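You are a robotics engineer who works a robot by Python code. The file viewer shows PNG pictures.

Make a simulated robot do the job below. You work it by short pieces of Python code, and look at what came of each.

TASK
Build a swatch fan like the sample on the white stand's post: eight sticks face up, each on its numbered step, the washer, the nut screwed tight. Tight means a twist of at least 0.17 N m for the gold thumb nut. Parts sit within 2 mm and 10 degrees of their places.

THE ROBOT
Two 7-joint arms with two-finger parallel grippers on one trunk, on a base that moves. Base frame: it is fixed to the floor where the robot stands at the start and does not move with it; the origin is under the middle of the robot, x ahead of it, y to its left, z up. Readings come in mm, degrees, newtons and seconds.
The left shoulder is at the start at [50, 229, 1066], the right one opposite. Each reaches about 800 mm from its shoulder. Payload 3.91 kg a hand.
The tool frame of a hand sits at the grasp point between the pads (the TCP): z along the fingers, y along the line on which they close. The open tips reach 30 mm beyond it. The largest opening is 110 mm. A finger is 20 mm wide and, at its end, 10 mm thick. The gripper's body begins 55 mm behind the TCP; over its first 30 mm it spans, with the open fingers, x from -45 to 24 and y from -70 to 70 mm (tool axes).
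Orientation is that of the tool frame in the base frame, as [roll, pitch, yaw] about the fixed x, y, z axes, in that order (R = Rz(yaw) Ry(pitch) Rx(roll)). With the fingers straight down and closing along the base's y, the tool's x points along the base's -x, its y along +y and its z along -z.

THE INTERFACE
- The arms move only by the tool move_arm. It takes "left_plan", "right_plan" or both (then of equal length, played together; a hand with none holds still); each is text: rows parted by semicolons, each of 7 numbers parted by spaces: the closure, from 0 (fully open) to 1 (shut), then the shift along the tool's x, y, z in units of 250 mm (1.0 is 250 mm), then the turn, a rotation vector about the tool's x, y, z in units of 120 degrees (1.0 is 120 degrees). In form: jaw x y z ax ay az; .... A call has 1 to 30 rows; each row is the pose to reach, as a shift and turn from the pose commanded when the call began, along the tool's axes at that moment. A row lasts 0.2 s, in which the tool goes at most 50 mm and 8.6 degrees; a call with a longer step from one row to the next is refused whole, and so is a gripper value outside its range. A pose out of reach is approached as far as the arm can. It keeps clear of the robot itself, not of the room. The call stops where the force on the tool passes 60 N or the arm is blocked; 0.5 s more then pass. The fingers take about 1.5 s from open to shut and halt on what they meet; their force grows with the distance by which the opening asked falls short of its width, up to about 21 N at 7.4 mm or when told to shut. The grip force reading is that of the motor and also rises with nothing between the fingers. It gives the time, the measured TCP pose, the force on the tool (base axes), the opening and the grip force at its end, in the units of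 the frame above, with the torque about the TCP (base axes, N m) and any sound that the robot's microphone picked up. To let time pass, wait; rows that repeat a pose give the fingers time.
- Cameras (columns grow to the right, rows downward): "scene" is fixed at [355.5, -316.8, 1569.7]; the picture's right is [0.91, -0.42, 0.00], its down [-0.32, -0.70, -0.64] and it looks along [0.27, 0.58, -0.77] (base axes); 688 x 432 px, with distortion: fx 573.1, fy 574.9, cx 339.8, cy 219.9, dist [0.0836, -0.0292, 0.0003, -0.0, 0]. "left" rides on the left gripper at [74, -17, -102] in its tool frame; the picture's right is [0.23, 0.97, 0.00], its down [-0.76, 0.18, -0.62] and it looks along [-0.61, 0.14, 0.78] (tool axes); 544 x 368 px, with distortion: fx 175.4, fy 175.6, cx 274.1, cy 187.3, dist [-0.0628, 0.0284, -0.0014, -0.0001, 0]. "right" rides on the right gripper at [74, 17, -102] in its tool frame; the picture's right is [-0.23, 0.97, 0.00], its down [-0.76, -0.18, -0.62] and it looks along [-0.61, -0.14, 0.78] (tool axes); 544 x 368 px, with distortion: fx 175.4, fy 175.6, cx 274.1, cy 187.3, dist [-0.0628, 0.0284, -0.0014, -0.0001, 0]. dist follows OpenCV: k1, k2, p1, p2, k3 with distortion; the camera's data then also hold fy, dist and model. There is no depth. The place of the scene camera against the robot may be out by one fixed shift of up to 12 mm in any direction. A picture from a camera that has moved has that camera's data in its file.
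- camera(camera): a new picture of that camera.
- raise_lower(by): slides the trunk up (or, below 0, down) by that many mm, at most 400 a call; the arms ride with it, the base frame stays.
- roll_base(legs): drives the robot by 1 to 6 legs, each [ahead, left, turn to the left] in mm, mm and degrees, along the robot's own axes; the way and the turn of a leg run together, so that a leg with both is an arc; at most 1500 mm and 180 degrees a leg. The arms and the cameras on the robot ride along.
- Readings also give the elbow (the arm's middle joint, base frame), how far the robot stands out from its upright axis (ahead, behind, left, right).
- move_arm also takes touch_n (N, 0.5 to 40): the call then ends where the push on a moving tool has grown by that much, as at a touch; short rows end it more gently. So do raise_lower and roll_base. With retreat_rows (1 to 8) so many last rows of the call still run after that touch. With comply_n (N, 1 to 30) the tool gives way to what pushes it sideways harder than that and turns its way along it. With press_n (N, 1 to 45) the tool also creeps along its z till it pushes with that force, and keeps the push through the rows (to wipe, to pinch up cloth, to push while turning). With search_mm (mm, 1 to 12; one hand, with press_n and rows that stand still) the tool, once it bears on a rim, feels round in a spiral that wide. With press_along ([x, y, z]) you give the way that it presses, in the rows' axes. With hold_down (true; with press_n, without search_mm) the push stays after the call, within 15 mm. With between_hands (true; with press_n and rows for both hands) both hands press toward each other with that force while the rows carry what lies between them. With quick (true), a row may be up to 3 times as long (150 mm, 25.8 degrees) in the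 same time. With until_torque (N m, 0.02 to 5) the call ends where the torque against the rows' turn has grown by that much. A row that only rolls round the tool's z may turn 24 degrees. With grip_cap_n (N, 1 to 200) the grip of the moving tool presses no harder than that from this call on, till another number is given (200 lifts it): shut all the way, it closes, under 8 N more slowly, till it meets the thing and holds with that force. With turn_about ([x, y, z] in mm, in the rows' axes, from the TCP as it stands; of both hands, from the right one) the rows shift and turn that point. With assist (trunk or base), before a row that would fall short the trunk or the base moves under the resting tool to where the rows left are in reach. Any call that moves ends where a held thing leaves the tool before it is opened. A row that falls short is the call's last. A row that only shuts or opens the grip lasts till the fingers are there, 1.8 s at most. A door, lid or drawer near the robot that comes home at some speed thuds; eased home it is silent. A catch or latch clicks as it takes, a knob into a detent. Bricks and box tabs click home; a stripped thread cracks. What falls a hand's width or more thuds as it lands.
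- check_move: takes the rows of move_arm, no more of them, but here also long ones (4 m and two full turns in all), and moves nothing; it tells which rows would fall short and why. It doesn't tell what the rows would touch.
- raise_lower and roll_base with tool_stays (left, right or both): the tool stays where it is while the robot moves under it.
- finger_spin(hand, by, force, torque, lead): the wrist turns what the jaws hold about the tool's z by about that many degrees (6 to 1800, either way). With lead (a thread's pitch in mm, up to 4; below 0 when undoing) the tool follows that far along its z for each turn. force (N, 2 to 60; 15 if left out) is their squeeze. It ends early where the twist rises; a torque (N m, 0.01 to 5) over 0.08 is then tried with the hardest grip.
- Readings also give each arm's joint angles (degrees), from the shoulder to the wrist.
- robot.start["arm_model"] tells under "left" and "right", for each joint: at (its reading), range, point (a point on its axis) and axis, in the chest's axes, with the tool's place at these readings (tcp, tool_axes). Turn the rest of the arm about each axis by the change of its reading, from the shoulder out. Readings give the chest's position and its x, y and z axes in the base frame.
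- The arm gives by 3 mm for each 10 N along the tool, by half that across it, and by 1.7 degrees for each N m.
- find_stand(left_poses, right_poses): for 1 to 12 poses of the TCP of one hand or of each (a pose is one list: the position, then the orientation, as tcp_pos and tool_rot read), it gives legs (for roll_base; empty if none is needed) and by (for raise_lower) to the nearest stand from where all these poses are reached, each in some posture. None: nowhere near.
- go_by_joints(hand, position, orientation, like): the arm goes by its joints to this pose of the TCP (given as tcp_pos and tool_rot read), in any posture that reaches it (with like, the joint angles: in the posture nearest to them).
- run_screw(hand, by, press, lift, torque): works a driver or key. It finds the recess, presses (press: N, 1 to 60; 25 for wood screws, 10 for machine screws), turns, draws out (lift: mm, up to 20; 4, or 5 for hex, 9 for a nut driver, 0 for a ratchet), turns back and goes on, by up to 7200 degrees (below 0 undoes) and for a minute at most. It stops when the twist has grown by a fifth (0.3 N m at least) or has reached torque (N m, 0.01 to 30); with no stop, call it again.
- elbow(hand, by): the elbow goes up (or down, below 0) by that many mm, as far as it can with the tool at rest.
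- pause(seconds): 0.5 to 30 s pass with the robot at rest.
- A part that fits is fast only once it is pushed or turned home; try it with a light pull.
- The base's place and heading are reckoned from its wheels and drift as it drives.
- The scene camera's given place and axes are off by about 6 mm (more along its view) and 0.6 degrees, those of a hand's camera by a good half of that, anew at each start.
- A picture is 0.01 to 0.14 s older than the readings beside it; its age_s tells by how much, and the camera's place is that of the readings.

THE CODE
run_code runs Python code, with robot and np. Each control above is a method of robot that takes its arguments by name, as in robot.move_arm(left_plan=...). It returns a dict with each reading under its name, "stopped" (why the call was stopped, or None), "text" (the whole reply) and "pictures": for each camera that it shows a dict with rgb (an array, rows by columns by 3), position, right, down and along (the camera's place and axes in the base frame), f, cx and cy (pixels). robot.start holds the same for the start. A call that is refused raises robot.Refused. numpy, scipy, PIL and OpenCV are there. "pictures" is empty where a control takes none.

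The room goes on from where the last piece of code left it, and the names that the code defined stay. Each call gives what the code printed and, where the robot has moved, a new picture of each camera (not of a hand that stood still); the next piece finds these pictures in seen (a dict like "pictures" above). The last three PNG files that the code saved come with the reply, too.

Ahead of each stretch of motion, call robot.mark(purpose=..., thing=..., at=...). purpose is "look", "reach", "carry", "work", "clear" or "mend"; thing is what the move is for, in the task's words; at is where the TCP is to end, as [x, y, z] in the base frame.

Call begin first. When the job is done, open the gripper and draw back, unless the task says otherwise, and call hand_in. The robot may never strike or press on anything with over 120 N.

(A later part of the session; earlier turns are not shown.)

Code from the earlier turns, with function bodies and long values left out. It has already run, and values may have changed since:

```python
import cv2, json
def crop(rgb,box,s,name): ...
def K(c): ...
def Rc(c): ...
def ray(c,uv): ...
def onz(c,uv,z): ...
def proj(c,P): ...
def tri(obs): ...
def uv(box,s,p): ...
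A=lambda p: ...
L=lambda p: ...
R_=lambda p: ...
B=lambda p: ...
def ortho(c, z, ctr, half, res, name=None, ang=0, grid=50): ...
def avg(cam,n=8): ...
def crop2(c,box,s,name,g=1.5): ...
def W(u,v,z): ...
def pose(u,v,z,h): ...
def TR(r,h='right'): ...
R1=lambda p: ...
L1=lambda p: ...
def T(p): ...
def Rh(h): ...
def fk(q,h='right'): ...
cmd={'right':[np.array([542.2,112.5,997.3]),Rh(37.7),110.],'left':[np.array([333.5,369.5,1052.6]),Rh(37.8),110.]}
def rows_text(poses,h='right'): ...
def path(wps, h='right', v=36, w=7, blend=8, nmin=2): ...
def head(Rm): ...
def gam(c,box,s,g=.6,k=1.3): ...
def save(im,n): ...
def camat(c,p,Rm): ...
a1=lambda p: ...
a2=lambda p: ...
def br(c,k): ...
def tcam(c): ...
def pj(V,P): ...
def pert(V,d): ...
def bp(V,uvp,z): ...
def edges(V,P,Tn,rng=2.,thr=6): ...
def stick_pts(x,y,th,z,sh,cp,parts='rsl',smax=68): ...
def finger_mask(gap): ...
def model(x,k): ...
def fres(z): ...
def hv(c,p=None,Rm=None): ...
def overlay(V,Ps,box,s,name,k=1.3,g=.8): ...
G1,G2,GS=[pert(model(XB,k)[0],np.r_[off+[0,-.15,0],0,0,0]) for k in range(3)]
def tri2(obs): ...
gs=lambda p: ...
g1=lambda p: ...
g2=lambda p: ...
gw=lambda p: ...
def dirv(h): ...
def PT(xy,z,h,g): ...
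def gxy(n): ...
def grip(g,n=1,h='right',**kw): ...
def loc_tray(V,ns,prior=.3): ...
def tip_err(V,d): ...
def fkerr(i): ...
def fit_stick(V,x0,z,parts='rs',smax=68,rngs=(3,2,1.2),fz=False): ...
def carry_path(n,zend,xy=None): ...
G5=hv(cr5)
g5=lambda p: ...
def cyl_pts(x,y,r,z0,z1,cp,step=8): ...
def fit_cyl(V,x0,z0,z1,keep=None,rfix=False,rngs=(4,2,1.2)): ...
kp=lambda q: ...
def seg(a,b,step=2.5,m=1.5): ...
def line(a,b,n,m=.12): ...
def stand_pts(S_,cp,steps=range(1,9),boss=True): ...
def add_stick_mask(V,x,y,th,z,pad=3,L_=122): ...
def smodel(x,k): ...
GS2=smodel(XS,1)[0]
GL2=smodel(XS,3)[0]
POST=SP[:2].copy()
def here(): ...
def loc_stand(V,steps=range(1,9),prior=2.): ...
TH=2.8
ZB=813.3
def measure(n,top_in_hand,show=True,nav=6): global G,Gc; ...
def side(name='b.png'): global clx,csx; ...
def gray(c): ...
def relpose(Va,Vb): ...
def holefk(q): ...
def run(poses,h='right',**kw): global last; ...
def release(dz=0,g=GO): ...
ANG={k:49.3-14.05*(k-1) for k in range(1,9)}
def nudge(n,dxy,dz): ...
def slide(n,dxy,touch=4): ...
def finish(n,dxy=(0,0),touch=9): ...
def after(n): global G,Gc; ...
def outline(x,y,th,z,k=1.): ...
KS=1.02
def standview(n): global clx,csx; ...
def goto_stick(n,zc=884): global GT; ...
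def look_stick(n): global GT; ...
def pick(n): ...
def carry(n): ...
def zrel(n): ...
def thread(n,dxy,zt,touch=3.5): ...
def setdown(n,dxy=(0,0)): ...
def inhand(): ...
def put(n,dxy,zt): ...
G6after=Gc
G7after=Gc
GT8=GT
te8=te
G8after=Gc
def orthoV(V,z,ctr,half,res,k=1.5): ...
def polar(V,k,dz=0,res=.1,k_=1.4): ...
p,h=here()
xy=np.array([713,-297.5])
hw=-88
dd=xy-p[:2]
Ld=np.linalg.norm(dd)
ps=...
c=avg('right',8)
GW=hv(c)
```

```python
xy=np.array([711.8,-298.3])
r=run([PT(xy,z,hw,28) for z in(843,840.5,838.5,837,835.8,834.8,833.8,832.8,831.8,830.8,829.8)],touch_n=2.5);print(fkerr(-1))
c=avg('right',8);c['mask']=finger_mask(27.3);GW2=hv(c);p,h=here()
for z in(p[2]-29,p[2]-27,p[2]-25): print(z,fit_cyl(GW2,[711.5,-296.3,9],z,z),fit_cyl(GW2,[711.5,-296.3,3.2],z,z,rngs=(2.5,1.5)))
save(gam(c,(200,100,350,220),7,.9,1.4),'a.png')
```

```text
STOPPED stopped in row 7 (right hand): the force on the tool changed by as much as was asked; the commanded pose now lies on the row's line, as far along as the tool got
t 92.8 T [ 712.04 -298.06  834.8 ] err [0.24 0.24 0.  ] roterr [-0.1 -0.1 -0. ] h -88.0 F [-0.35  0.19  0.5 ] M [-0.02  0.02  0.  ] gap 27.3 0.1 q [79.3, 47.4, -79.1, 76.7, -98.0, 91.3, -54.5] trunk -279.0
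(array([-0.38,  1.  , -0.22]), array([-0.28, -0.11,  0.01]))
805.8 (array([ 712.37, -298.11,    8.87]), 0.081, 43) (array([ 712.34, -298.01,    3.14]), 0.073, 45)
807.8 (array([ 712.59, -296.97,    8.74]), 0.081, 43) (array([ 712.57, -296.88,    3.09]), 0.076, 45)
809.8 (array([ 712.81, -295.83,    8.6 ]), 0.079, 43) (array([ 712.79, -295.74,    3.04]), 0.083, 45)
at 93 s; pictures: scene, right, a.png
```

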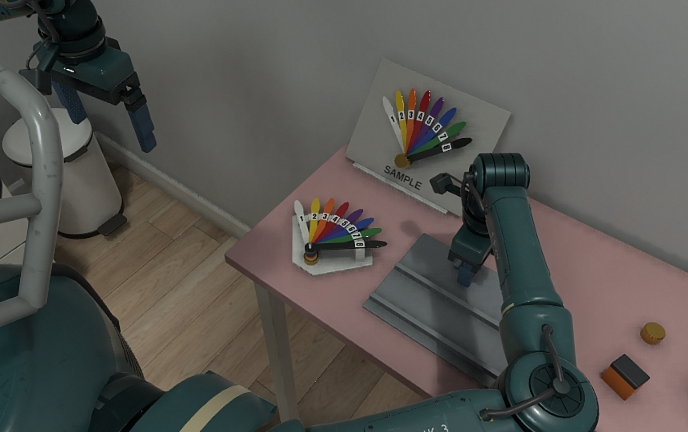

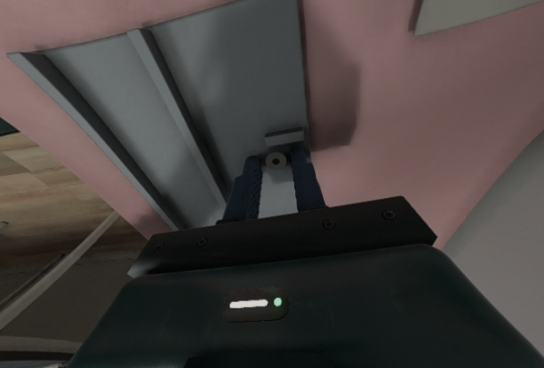

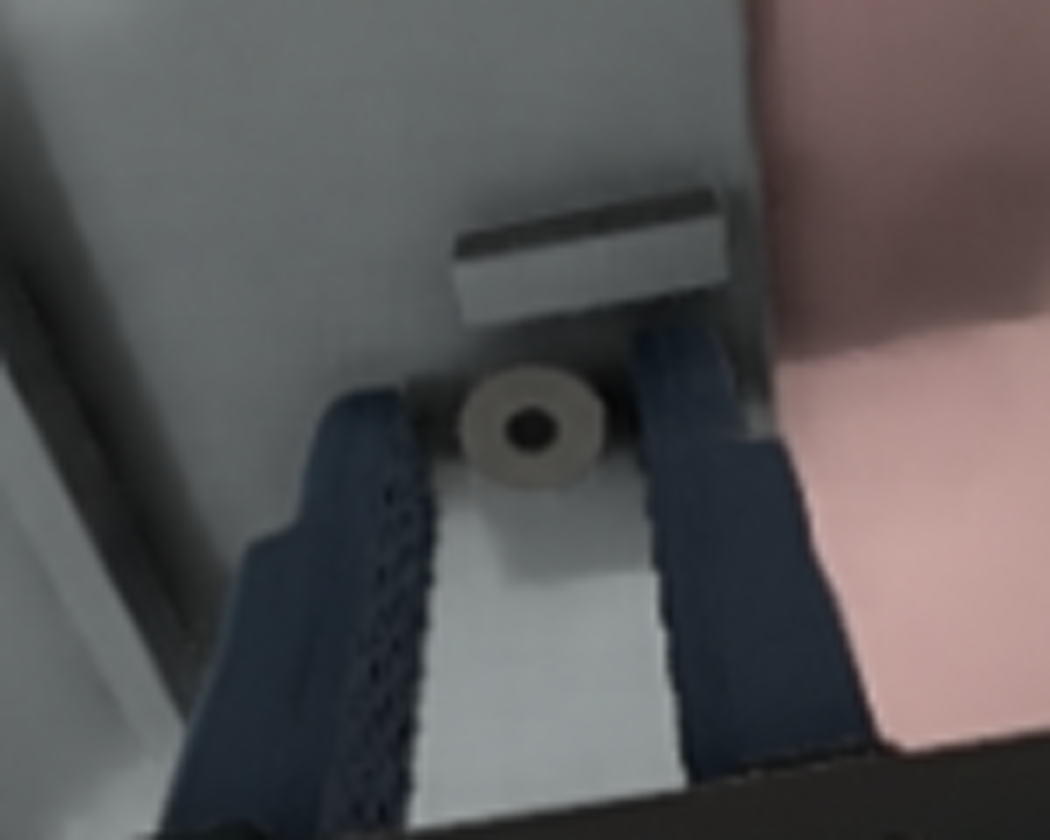

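```python
GT8c=pert(GT8,np.r_[te8,0,0,0])
q=lambda p:uv((150,90),5,p)
print('rail ends GT8',[bp(GT8c,q(p),813.05) for p in((1069,78),(1073,130),(1046,463),(1044,492))])
q7=lambda p:uv((170,70),5,p)
for z in(801,803,805): print(z,bp(GT8c,q((1030,438)),z),bp(GT8c,q((1057,10)),z),bp(GT8c,q((1025,560)),z))
save(np.hstack([orthoV(V,813.05,(650,-250),100,.3,1.6) for V in(GW2,GT8c)]),'a.png')
save(np.hstack([orthoV(V,803,(650,-250),100,.3,1.6) for V in(GW2,pert(G2,np.zeros(6)))]),'b.png')
save(gam(GW2['c'],(0,0,200,110),7,.8,1.5),'c.png')
```

```text
rail ends GT8 [array([ 579.93, -197.18,  813.05]), array([ 587.45, -196.1 ,  813.05]), array([ 649.45, -196.18,  813.05]), array([ 656.63, -196.07,  813.05])]
801 [ 652.64 -194.81  801.  ] [ 573.78 -194.7   801.  ] [ 687.14 -193.92  801.  ]
803 [ 651.01 -195.58  803.  ] [ 573.25 -195.48  803.  ] [ 685.03 -194.71  803.  ]
805 [ 649.38 -196.36  805.  ] [ 572.73 -196.26  805.  ] [ 682.92 -195.5   805.  ]
at 93 s; pictures: a.png, b.png, c.png
```

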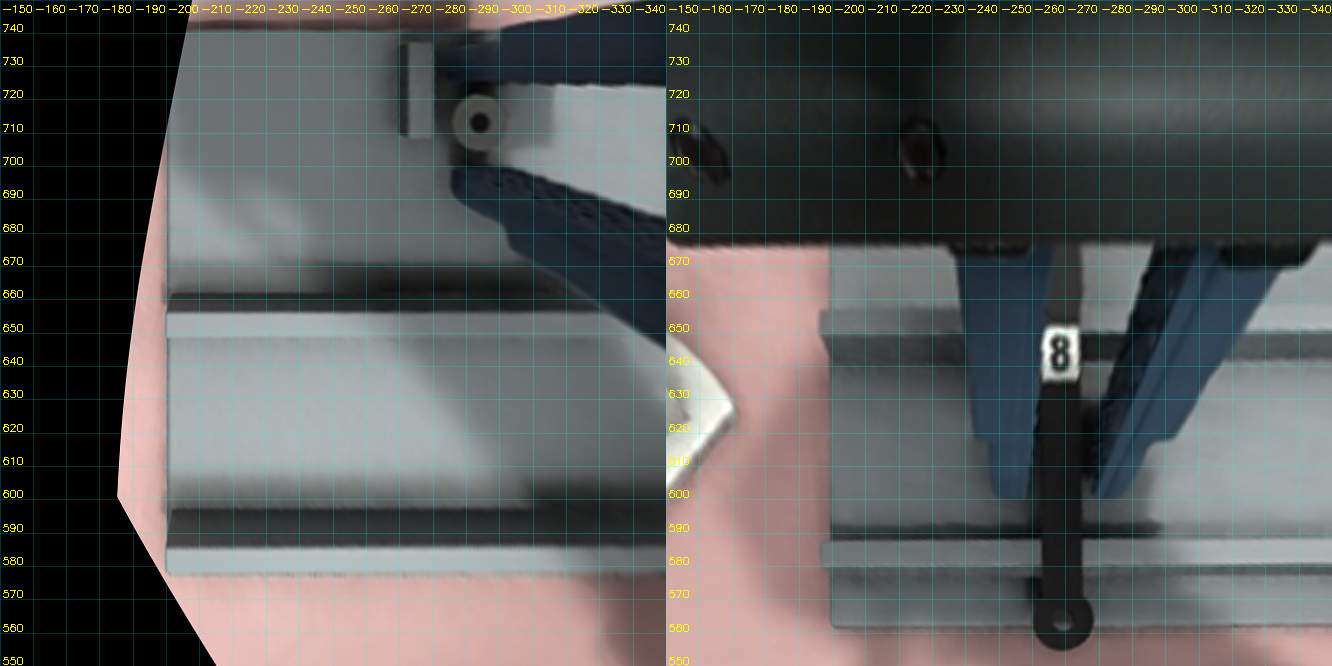

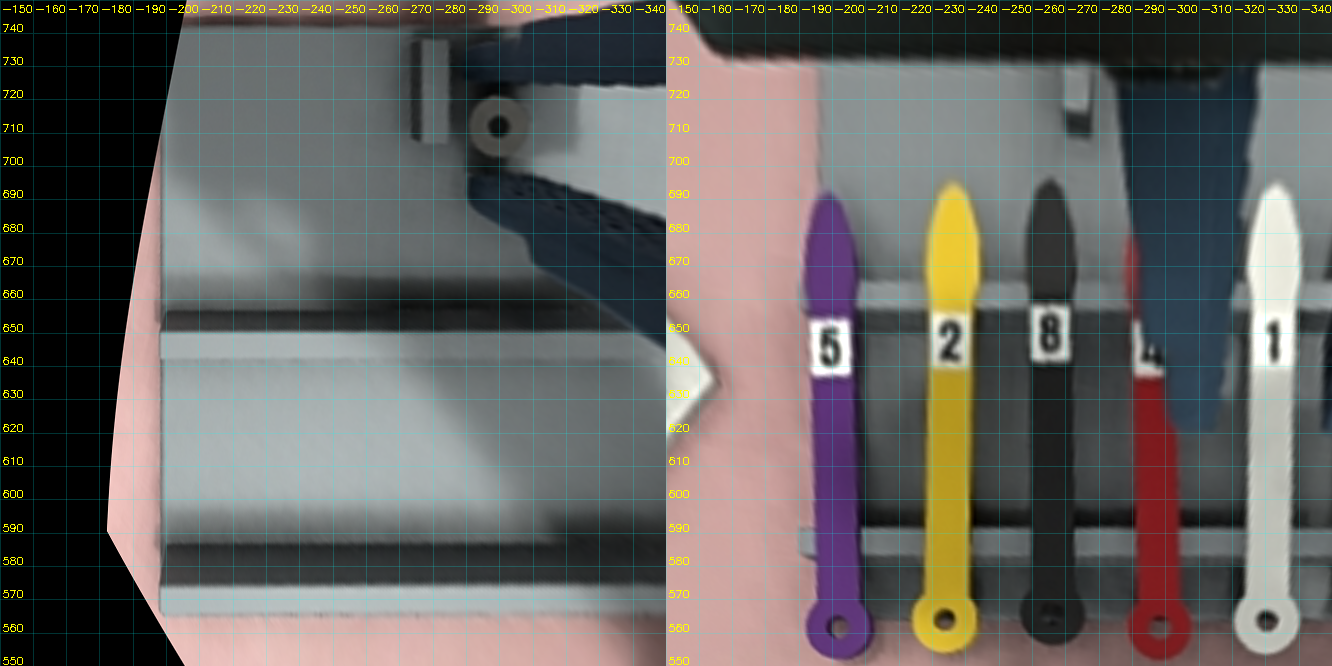

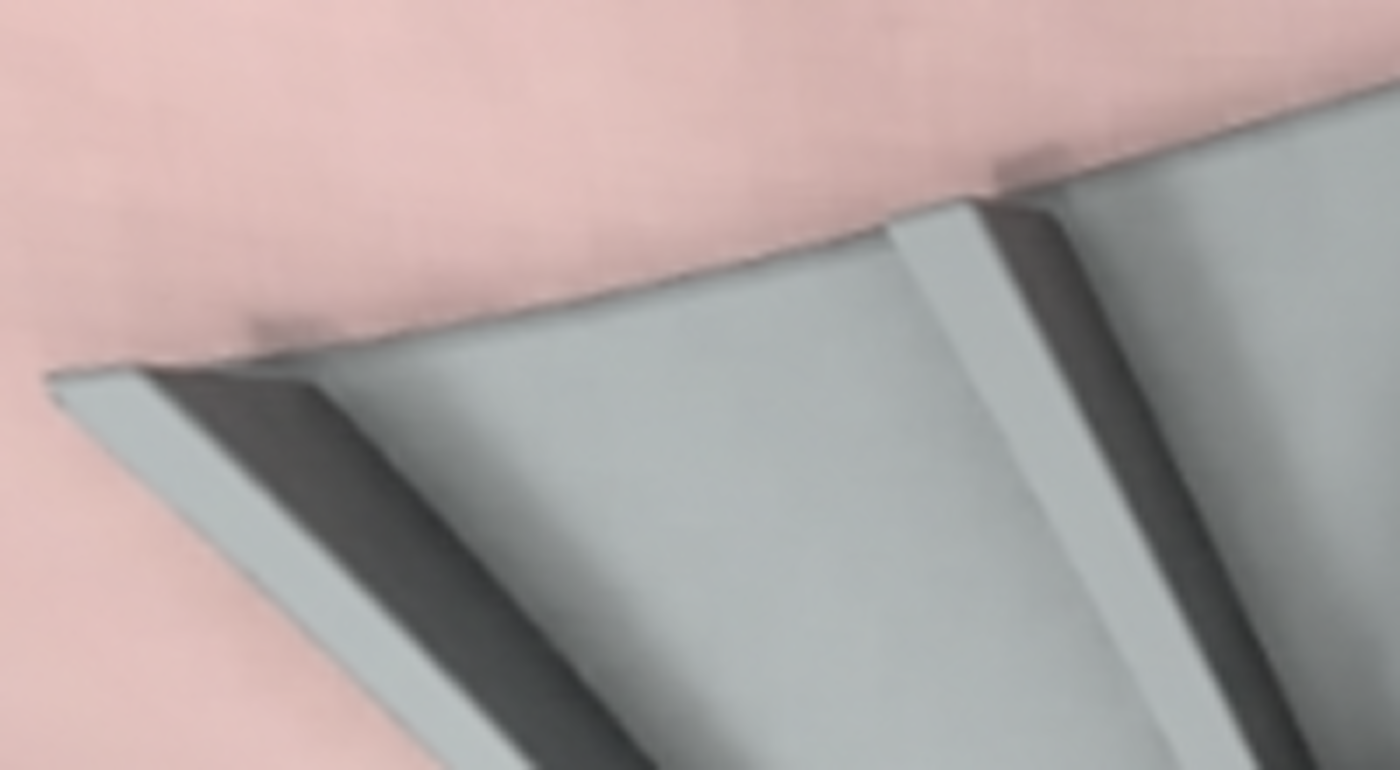

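```python
c0=cmd['right']
r=run([(c0[0],c0[1],28)]*2+[(c0[0],c0[1],0)],press_n=3);print(r['text'][-400:]);print(fkerr(-1))
c=avg('right',8);c['mask']=finger_mask(r['right_finger_gap']);GW3=hv(c);p,h=here()
for z in(p[2]-29,p[2]-27): print(z,fit_cyl(GW3,[712,-297,8.8],z,z),fit_cyl(GW3,[712,-297,3.2],z,z,rngs=(2.5,1.5)))
save(gam(c,(225,115,325,205),10,.8,1.5),'a.png')
```

```text
t 94.1 T [ 711.9  -298.32  834.7 ] err [ 0.1  -0.02 -0.1 ] roterr [ 0. -0.  0.] h -88.0 F [0.01 0.22 1.5 ] M [0.04 0.03 0.02] gap 16.1 21.4 q [79.2, 47.5, -79.0, 76.6, -97.9, 91.3, -54.6] trunk -279.0
{'left_mean force': [0.04, 0.0, 0.04], 'right_mean force': [-1.19, -0.4, 3.14]}
 [79.2, 47.5, -79.0, 76.6, -97.9, 91.3, -54.6]
right_elbow: [627.7, -184.2, 1024.3]
right joints allow a turn about the tool's z of: [230.0, -110.0]
trunk travel left (down, up): [-279.0, 224.0]
robot x, y, heading: [140.1, 2.8, 37.7]
stands out: [603.0, 295.0, 499.0, 509.0]
chest position: [141.0, 1.5, 1059.0]
chest axes: [[0.7912, 0.6116, 0.0002], [-0.6116, 0.7912, -0.0001], [-0.0002, 0.0, 1.0]]
(array([-0.48,  0.01, -0.6 ]), array([-0.17, -0.01, -0.09]))
805.8 (array([ 711.43, -296.88,    9.38]), 0.095, 15) (array([ 711.88, -296.68,    3.06]), 0.073, 45)
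807.8 (array([ 711.72, -295.77,    9.22]), 0.095, 15) (array([ 712.12, -295.56,    3.02]), 0.053, 45)
at 94 s; pictures: scene, right, a.png
```

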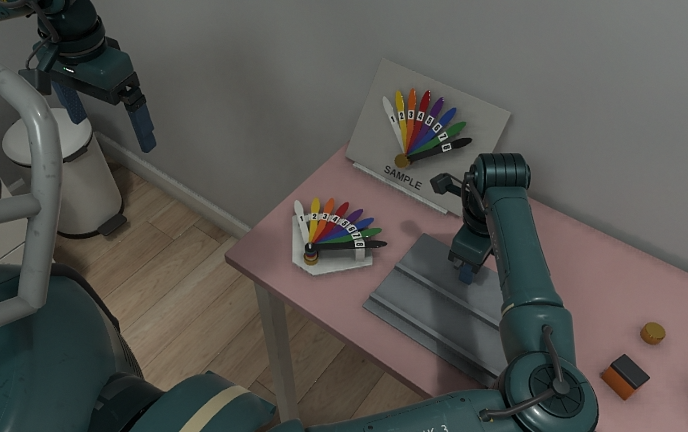

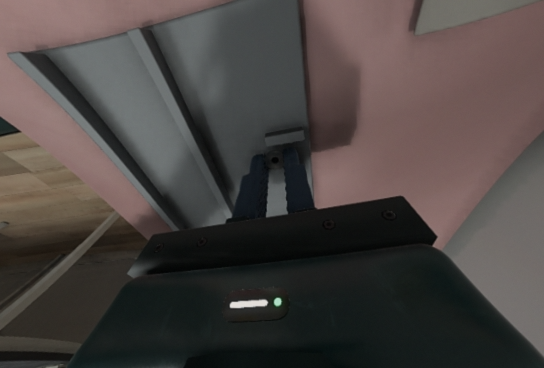

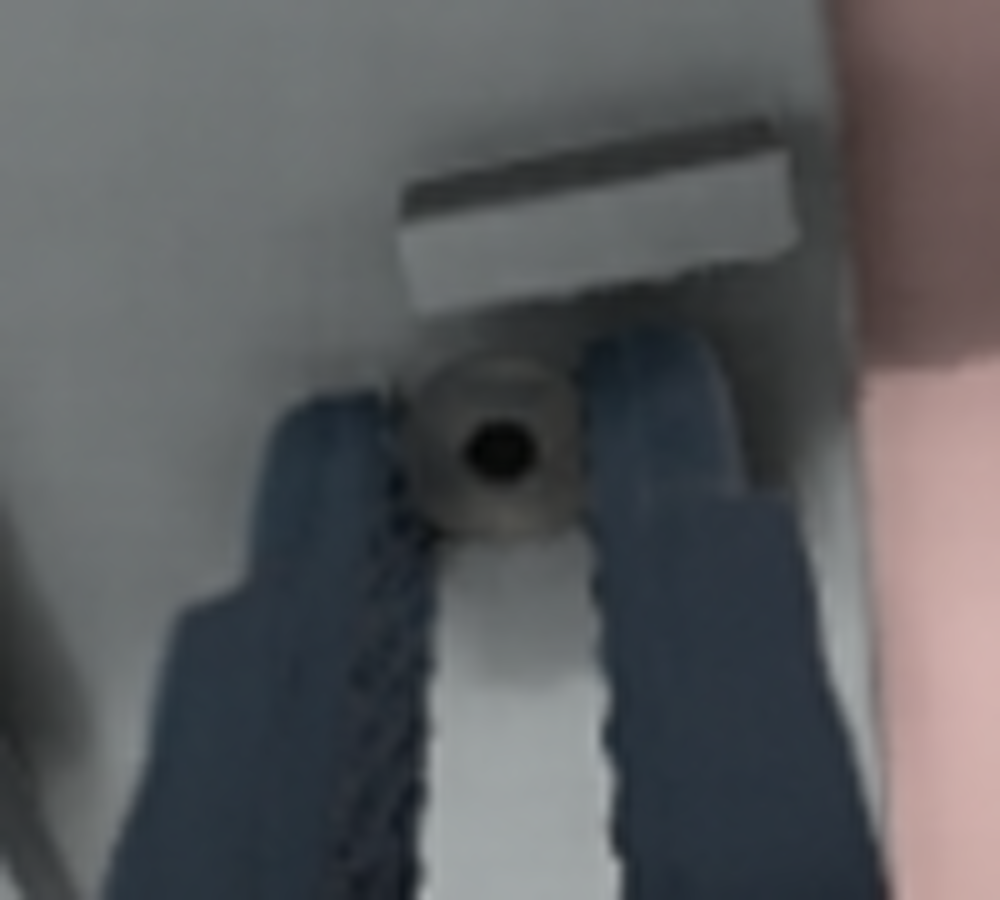

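```python
p,h=here();hw2=-49;PC=np.array([584.7,-79.8]);xy=PC+2.3*dirv(hw2);dd=xy-p[:2];Ld=np.linalg.norm(dd)
robot.mark(purpose='carry',thing='washer',at=W(*xy,869).tolist())
ps=path([PT(p[:2],p[2]+22,h,0),PT(p[:2]+dd*55/Ld,892,h+(hw2-h)*.25,0),PT(xy-dd*16/Ld,899,hw2+(h-hw2)*.05,0),PT(xy,893,hw2,0),PT(xy,885,hw2,0)],v=30,blend=6)+[PT(xy,883,hw2,0)]
run(ps);print(fkerr(-1))
def look_post(gap,ztop=27.7):
    global G,Gc
    c=avg('right',8);m0=finger_mask(gap);c['mask']=m0.copy();G=hv(c);p,h=here()
    cv2.circle(c['mask'],(274,160),17,1,-1)
    for k in range(1,9): add_stick_mask(G,*POST,ANG[k],ZB+TH*k,pad=7)
    d,e=loc_stand(pert(G,np.array([.5,1.5,.5,0,0,0])));d[:3]+=[.5,1.5,.5];Gc=pert(G,d);c['mask']=m0
    print('cam',d,e)
    a=overlay(Gc,[cyl_pts(*POST,9.2,835.9,835.9,Gc['p'],10)[0],cyl_pts(*POST,1.7,846.5,846.5,Gc['p'],30)[0]],(245,120,305,180),11,None,1.5,.7)
    save(np.hstack([a,gam(c,(245,120,305,180),11,.7,1.5)]),'a.png');side()
look_post(16.1);p,h=here()
print('washer hole',fit_cyl(G,[*PC,3.1],p[2]-27.7,p[2]-27.7,rngs=(2.5,1.5)),'post top (true scale)',G['p']+(np.r_[POST,846.5]-Gc['p'])*.98)
```

```text
t 97.2 T [586.05 -80.07 883.  ] err [-0.16  1.47  0.  ] roterr [ 0.2  0.1 -0. ] h -49.0 F [-0.29  0.5   0.  ] M [0.   0.   0.03] gap 16.1 20.2 q [83.1, 27.8, -79.1, 98.1, -94.8, 98.5, -52.6] trunk -279.0
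(array([-0.1 ,  1.04, -2.32]), array([-0.05,  0.22, -0.03]))
cam [ 0.05  3.25  0.63 -0.   -0.   -0.05] 0.093
washer hole (array([584.91, -79.51,   3.03]), 0.131, 41) post top (true scale) [584.15 -80.34 848.66]
at 97 s; pictures: scene, right, a.png, b.png
```

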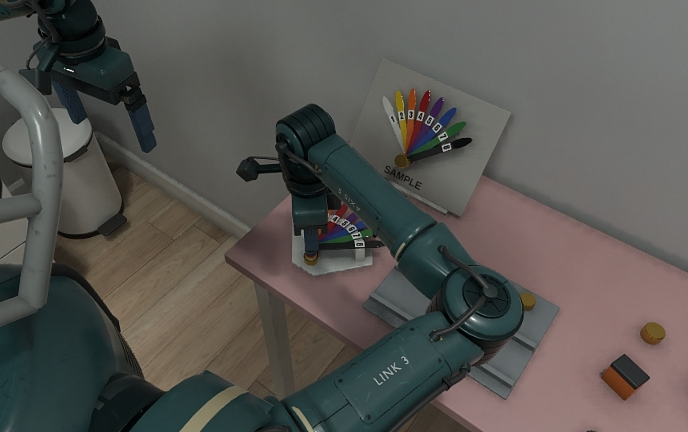

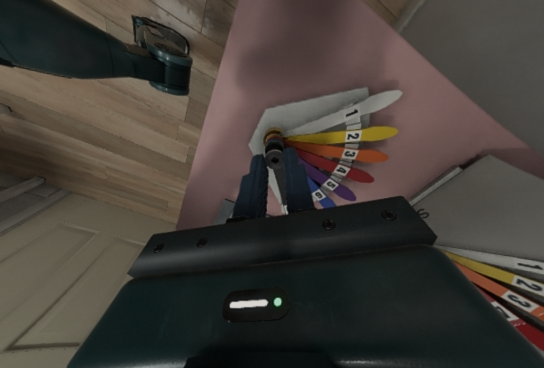

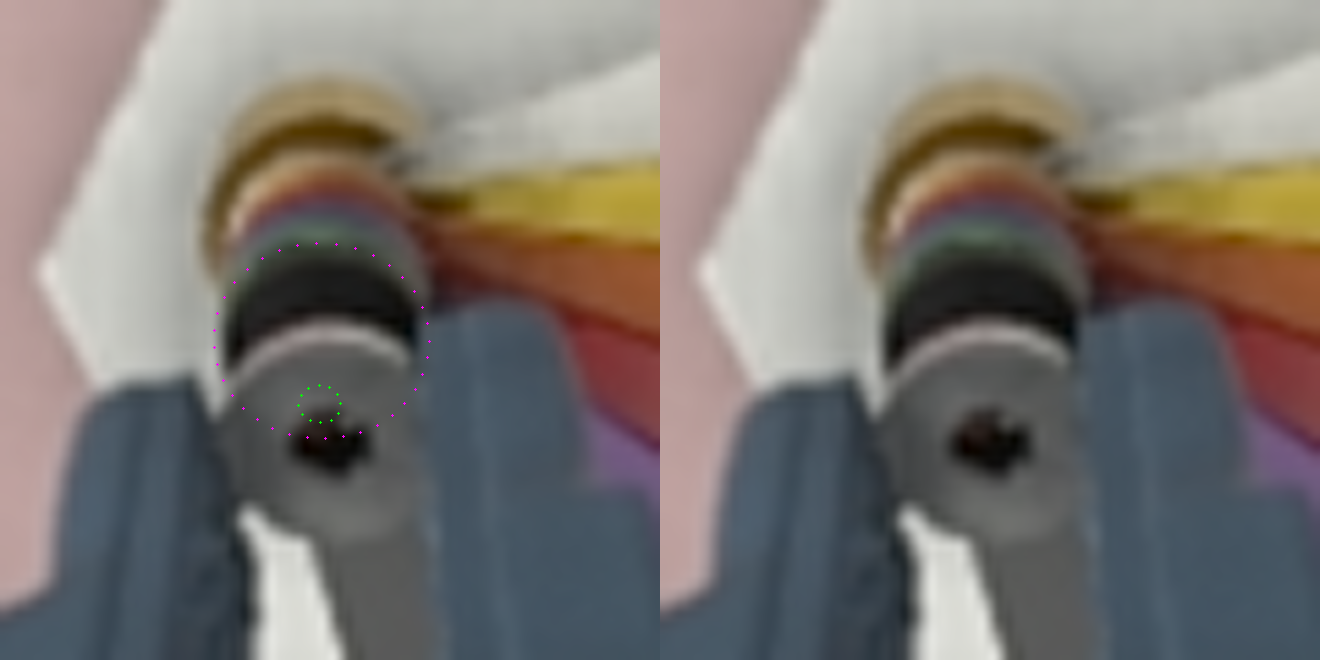

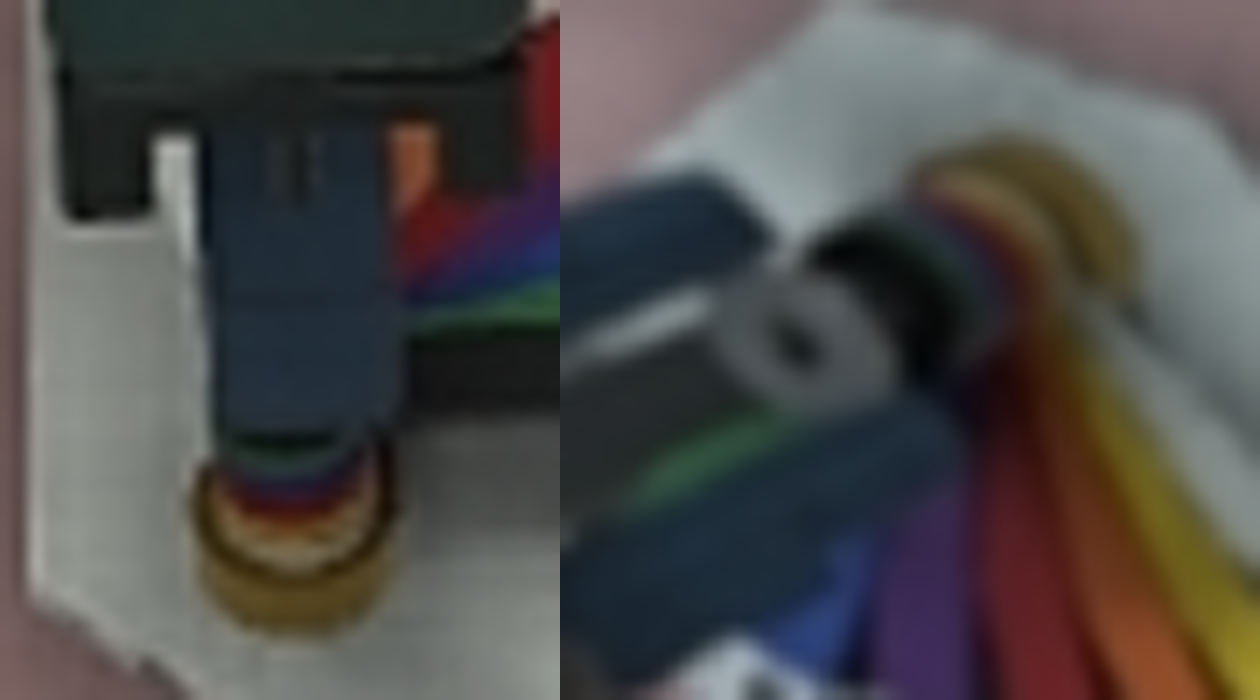

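```python
p,h=here();xy=p[:2]+[-.5,-.6]
r=run([PT(xy,z,h,0) for z in(881.8,880,878.5,877,875.5,874,872.3,870.7,869.4)],touch_n=3.5);print(fkerr(-1))
look_post(16.1);p,h=here()
print('washer hole',fit_cyl(G,[*(PC+[-.3,-.3]),3.1],p[2]-27.7,p[2]-27.7,rngs=(2.5,1.5)),'post top (true scale)',G['p']+(np.r_[POST,846.5]-Gc['p'])*.98)
```

```text
STOPPED stopped in row 5 (right hand): the force on the tool changed by as much as was asked; the commanded pose now lies on the row's line, as far along as the tool got
t 98.8 T [585.3  -82.06 876.8 ] err [-0.41  0.08  0.  ] roterr [ 0.2  0.2 -0. ] h -49.0 F [-0.5  -0.29 -0.1 ] M [0.06 0.06 0.03] gap 16.1 21.0 q [82.7, 28.0, -79.2, 98.4, -95.1, 98.2, -52.5] trunk -279.0
(array([-0.45,  1.07,  0.6 ]), array([ 0.02,  0.25, -0.06]))
cam [ 0.19  2.95  2.06 -0.   -0.   -0.04] 0.092
washer hole (array([584.26, -79.76,   1.85]), 0.091, 39) post top (true scale) [584.   -80.05 847.13]
at 99 s; pictures: scene, right, a.png, b.png
```

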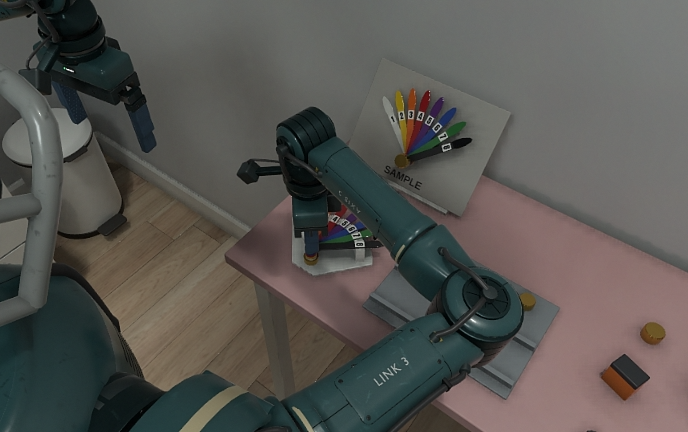

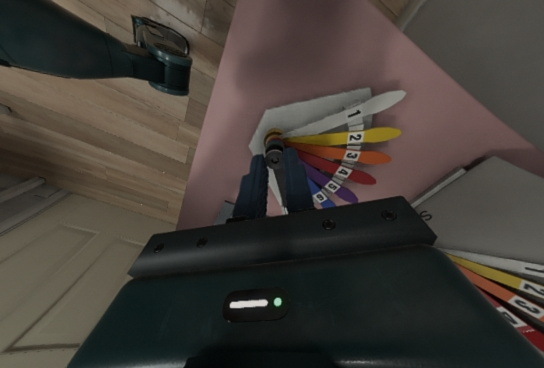

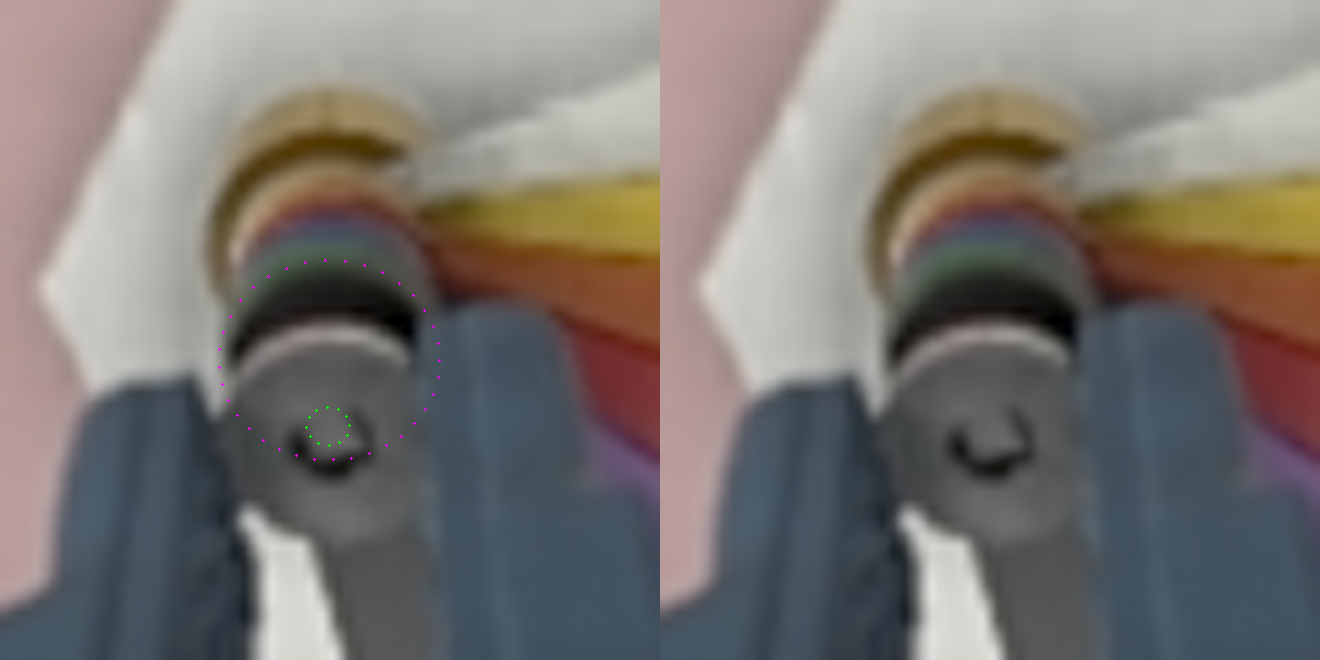

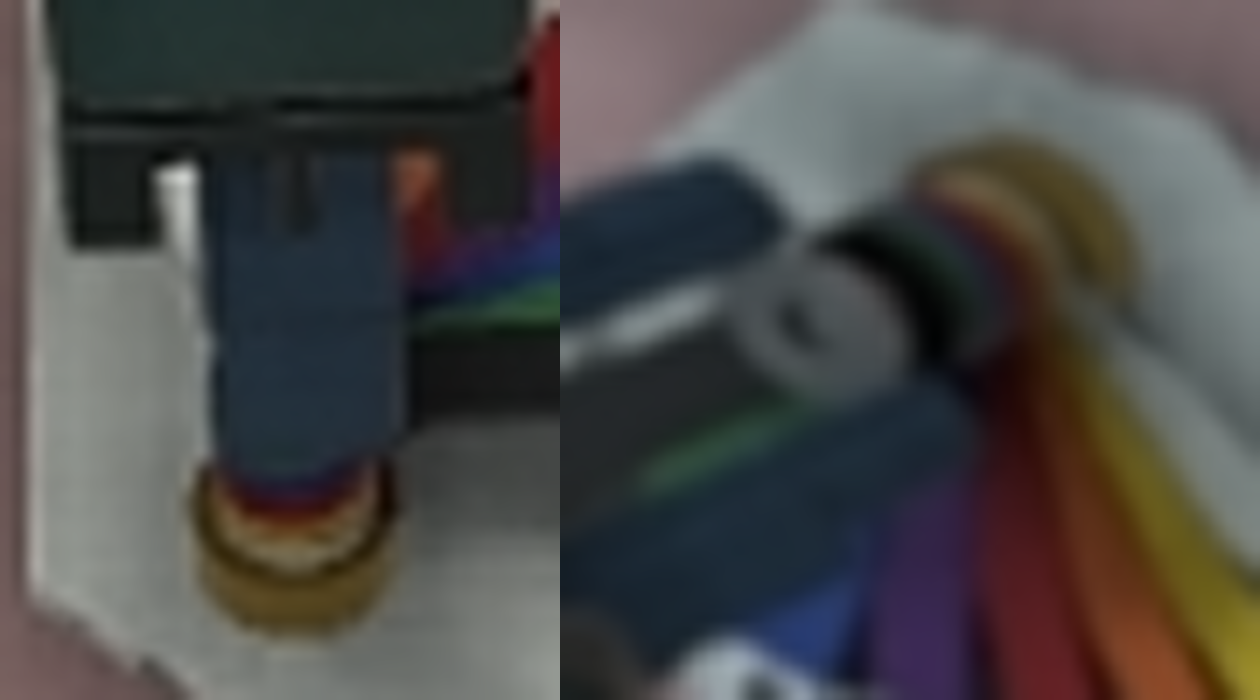

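```python
p,h=here();xy=p[:2]+[-.5,.3]
r=run([PT(xy,p[2]-d,h,0) for d in(.4,1.6,3,4.6,6.2,7.6,8.6)],touch_n=7);print(fkerr(-1))
look_post(16.1);p,h=here()
print('post top (true scale)',G['p']+(np.r_[POST,846.5]-Gc['p'])*.98,p)
```

```text
t 100.6 T [585.77 -81.4  870.4 ] err [0.56 0.43 2.2 ] roterr [ 0.2  0.2 -0. ] h -49.0 F [-1.75  0.96  0.  ] M [ 0.05  0.04 -0.01] gap 16.1 20.6 q [82.0, 28.1, -79.7, 98.4, -95.8, 97.4, -52.6] trunk -279.0
(array([0.22, 0.72, 1.47]), array([ 0.08,  0.26, -0.1 ]))
cam [ 0.99  2.72  2.52 -0.   -0.   -0.12] 0.115
post top (true scale) [583.2  -79.83 846.51] [585.21 -81.84 868.2 ]
at 101 s; pictures: scene, right, a.png, b.png
```

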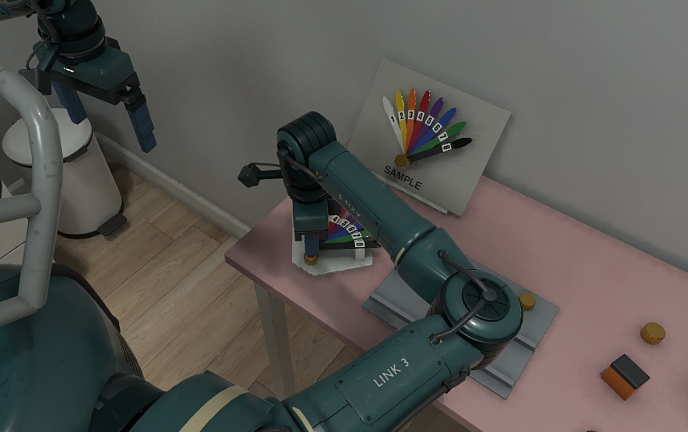

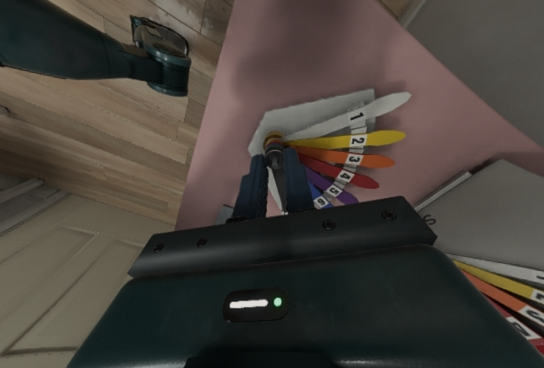

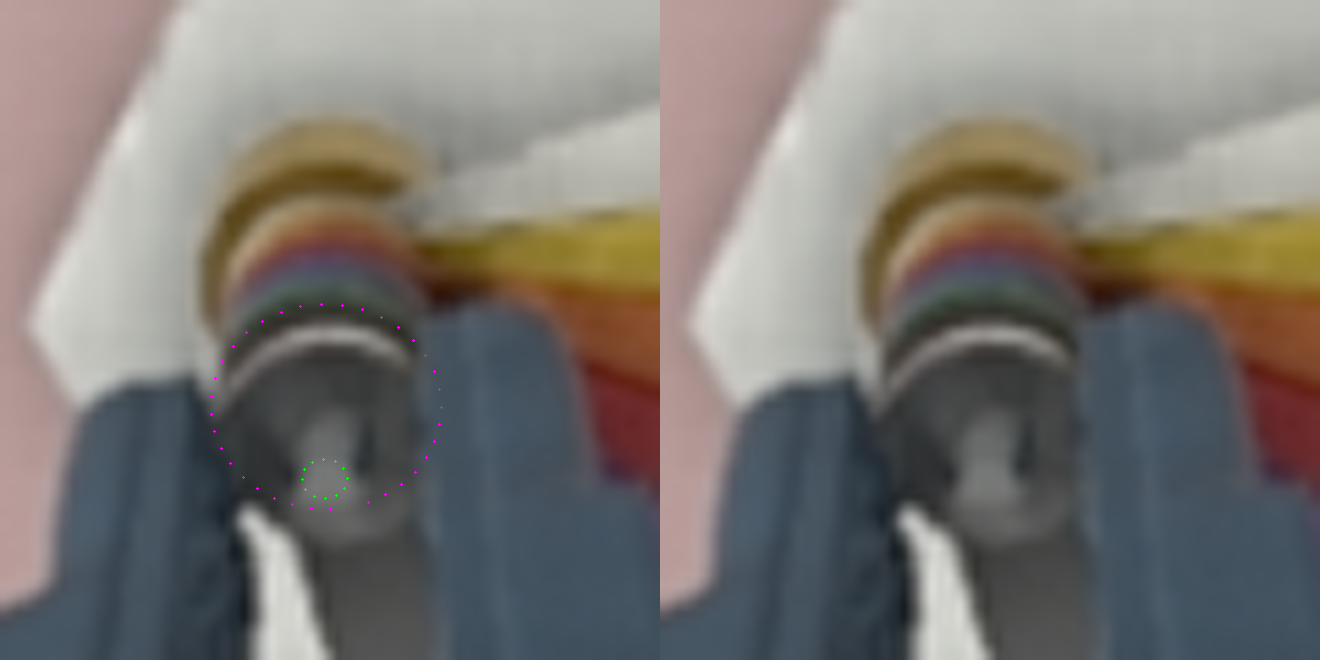

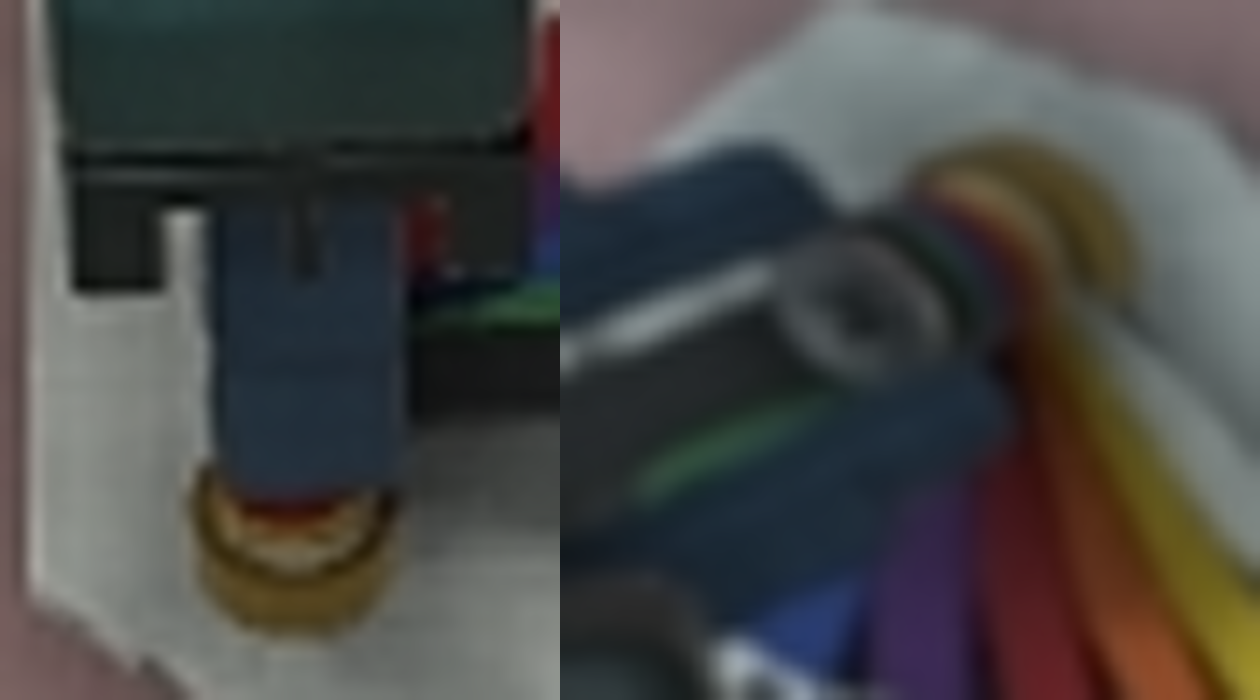

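```python
cmd['right'][0]=cmd['right'][0]+[0,0,1.7]
robot.mark(purpose='clear',thing='washer',at=cmd['right'][0].tolist())
grip(27);look_post(26.5);GWa=Gc
p,h=here();xy=np.array([713.5,-391]);hn=-20;dd=xy-p[:2];Ld=np.linalg.norm(dd)
robot.mark(purpose='reach',thing='gold thumb nut',at=W(*xy,837.5).tolist())
ps=path([PT(p[:2],p[2]+18,h,27),PT(p[:2]+dd*22/Ld,895,h+(hn-h)*.1,31),PT(xy-dd*35/Ld,882,hn+(h-hn)*.1,36),PT(xy,864,hn,36),PT(xy,853,hn,36)],v=34,blend=7)
print(robot.check_move(right_plan=rows_text(ps))['text']);run(ps);print(fkerr(-1))
c=avg('right',8);c['mask']=finger_mask(35.5);GN=hv(c)
side();save(gam(c,(225,115,325,205),11,.8,1.5),'c.png')
```

```text
t 101.2 T [585.73 -81.49 870.2 ] err [0.52 0.35 0.3 ] roterr [ 0.2  0.1 -0. ] h -49.0 F [ 1.63 -0.78  0.  ] M [ 0.03 -0.01 -0.03] gap 27.2 0.1 q [82.0, 28.1, -79.7, 98.4, -95.9, 97.5, -52.6] trunk -279.0
{'left_mean force': [-0.26, 0.29, 0.15], 'right_mean force': [-0.31, 0.61, -0.17]}
cam [ 0.99  2.75  0.84 -0.   -0.   -0.18] 0.116
every row is in reach
t 104.5 T [ 714.23 -389.43  852.8 ] err [ 0.73  1.57 -0.2 ] roterr [ 0.   0.  -0.2] h -19.8 F [-0.57  0.42  0.6 ] M [-0.02 -0.04 -0.02] gap 37.1 0.1 q [80.0, 55.7, -76.8, 72.6, -96.8, 93.0, -135.0] trunk -279.0
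(array([0.06, 1.79, 0.4 ]), array([0.02, 0.03, 0.07]))
at 104 s; pictures: scene, right, a.png, b.png, c.png
```

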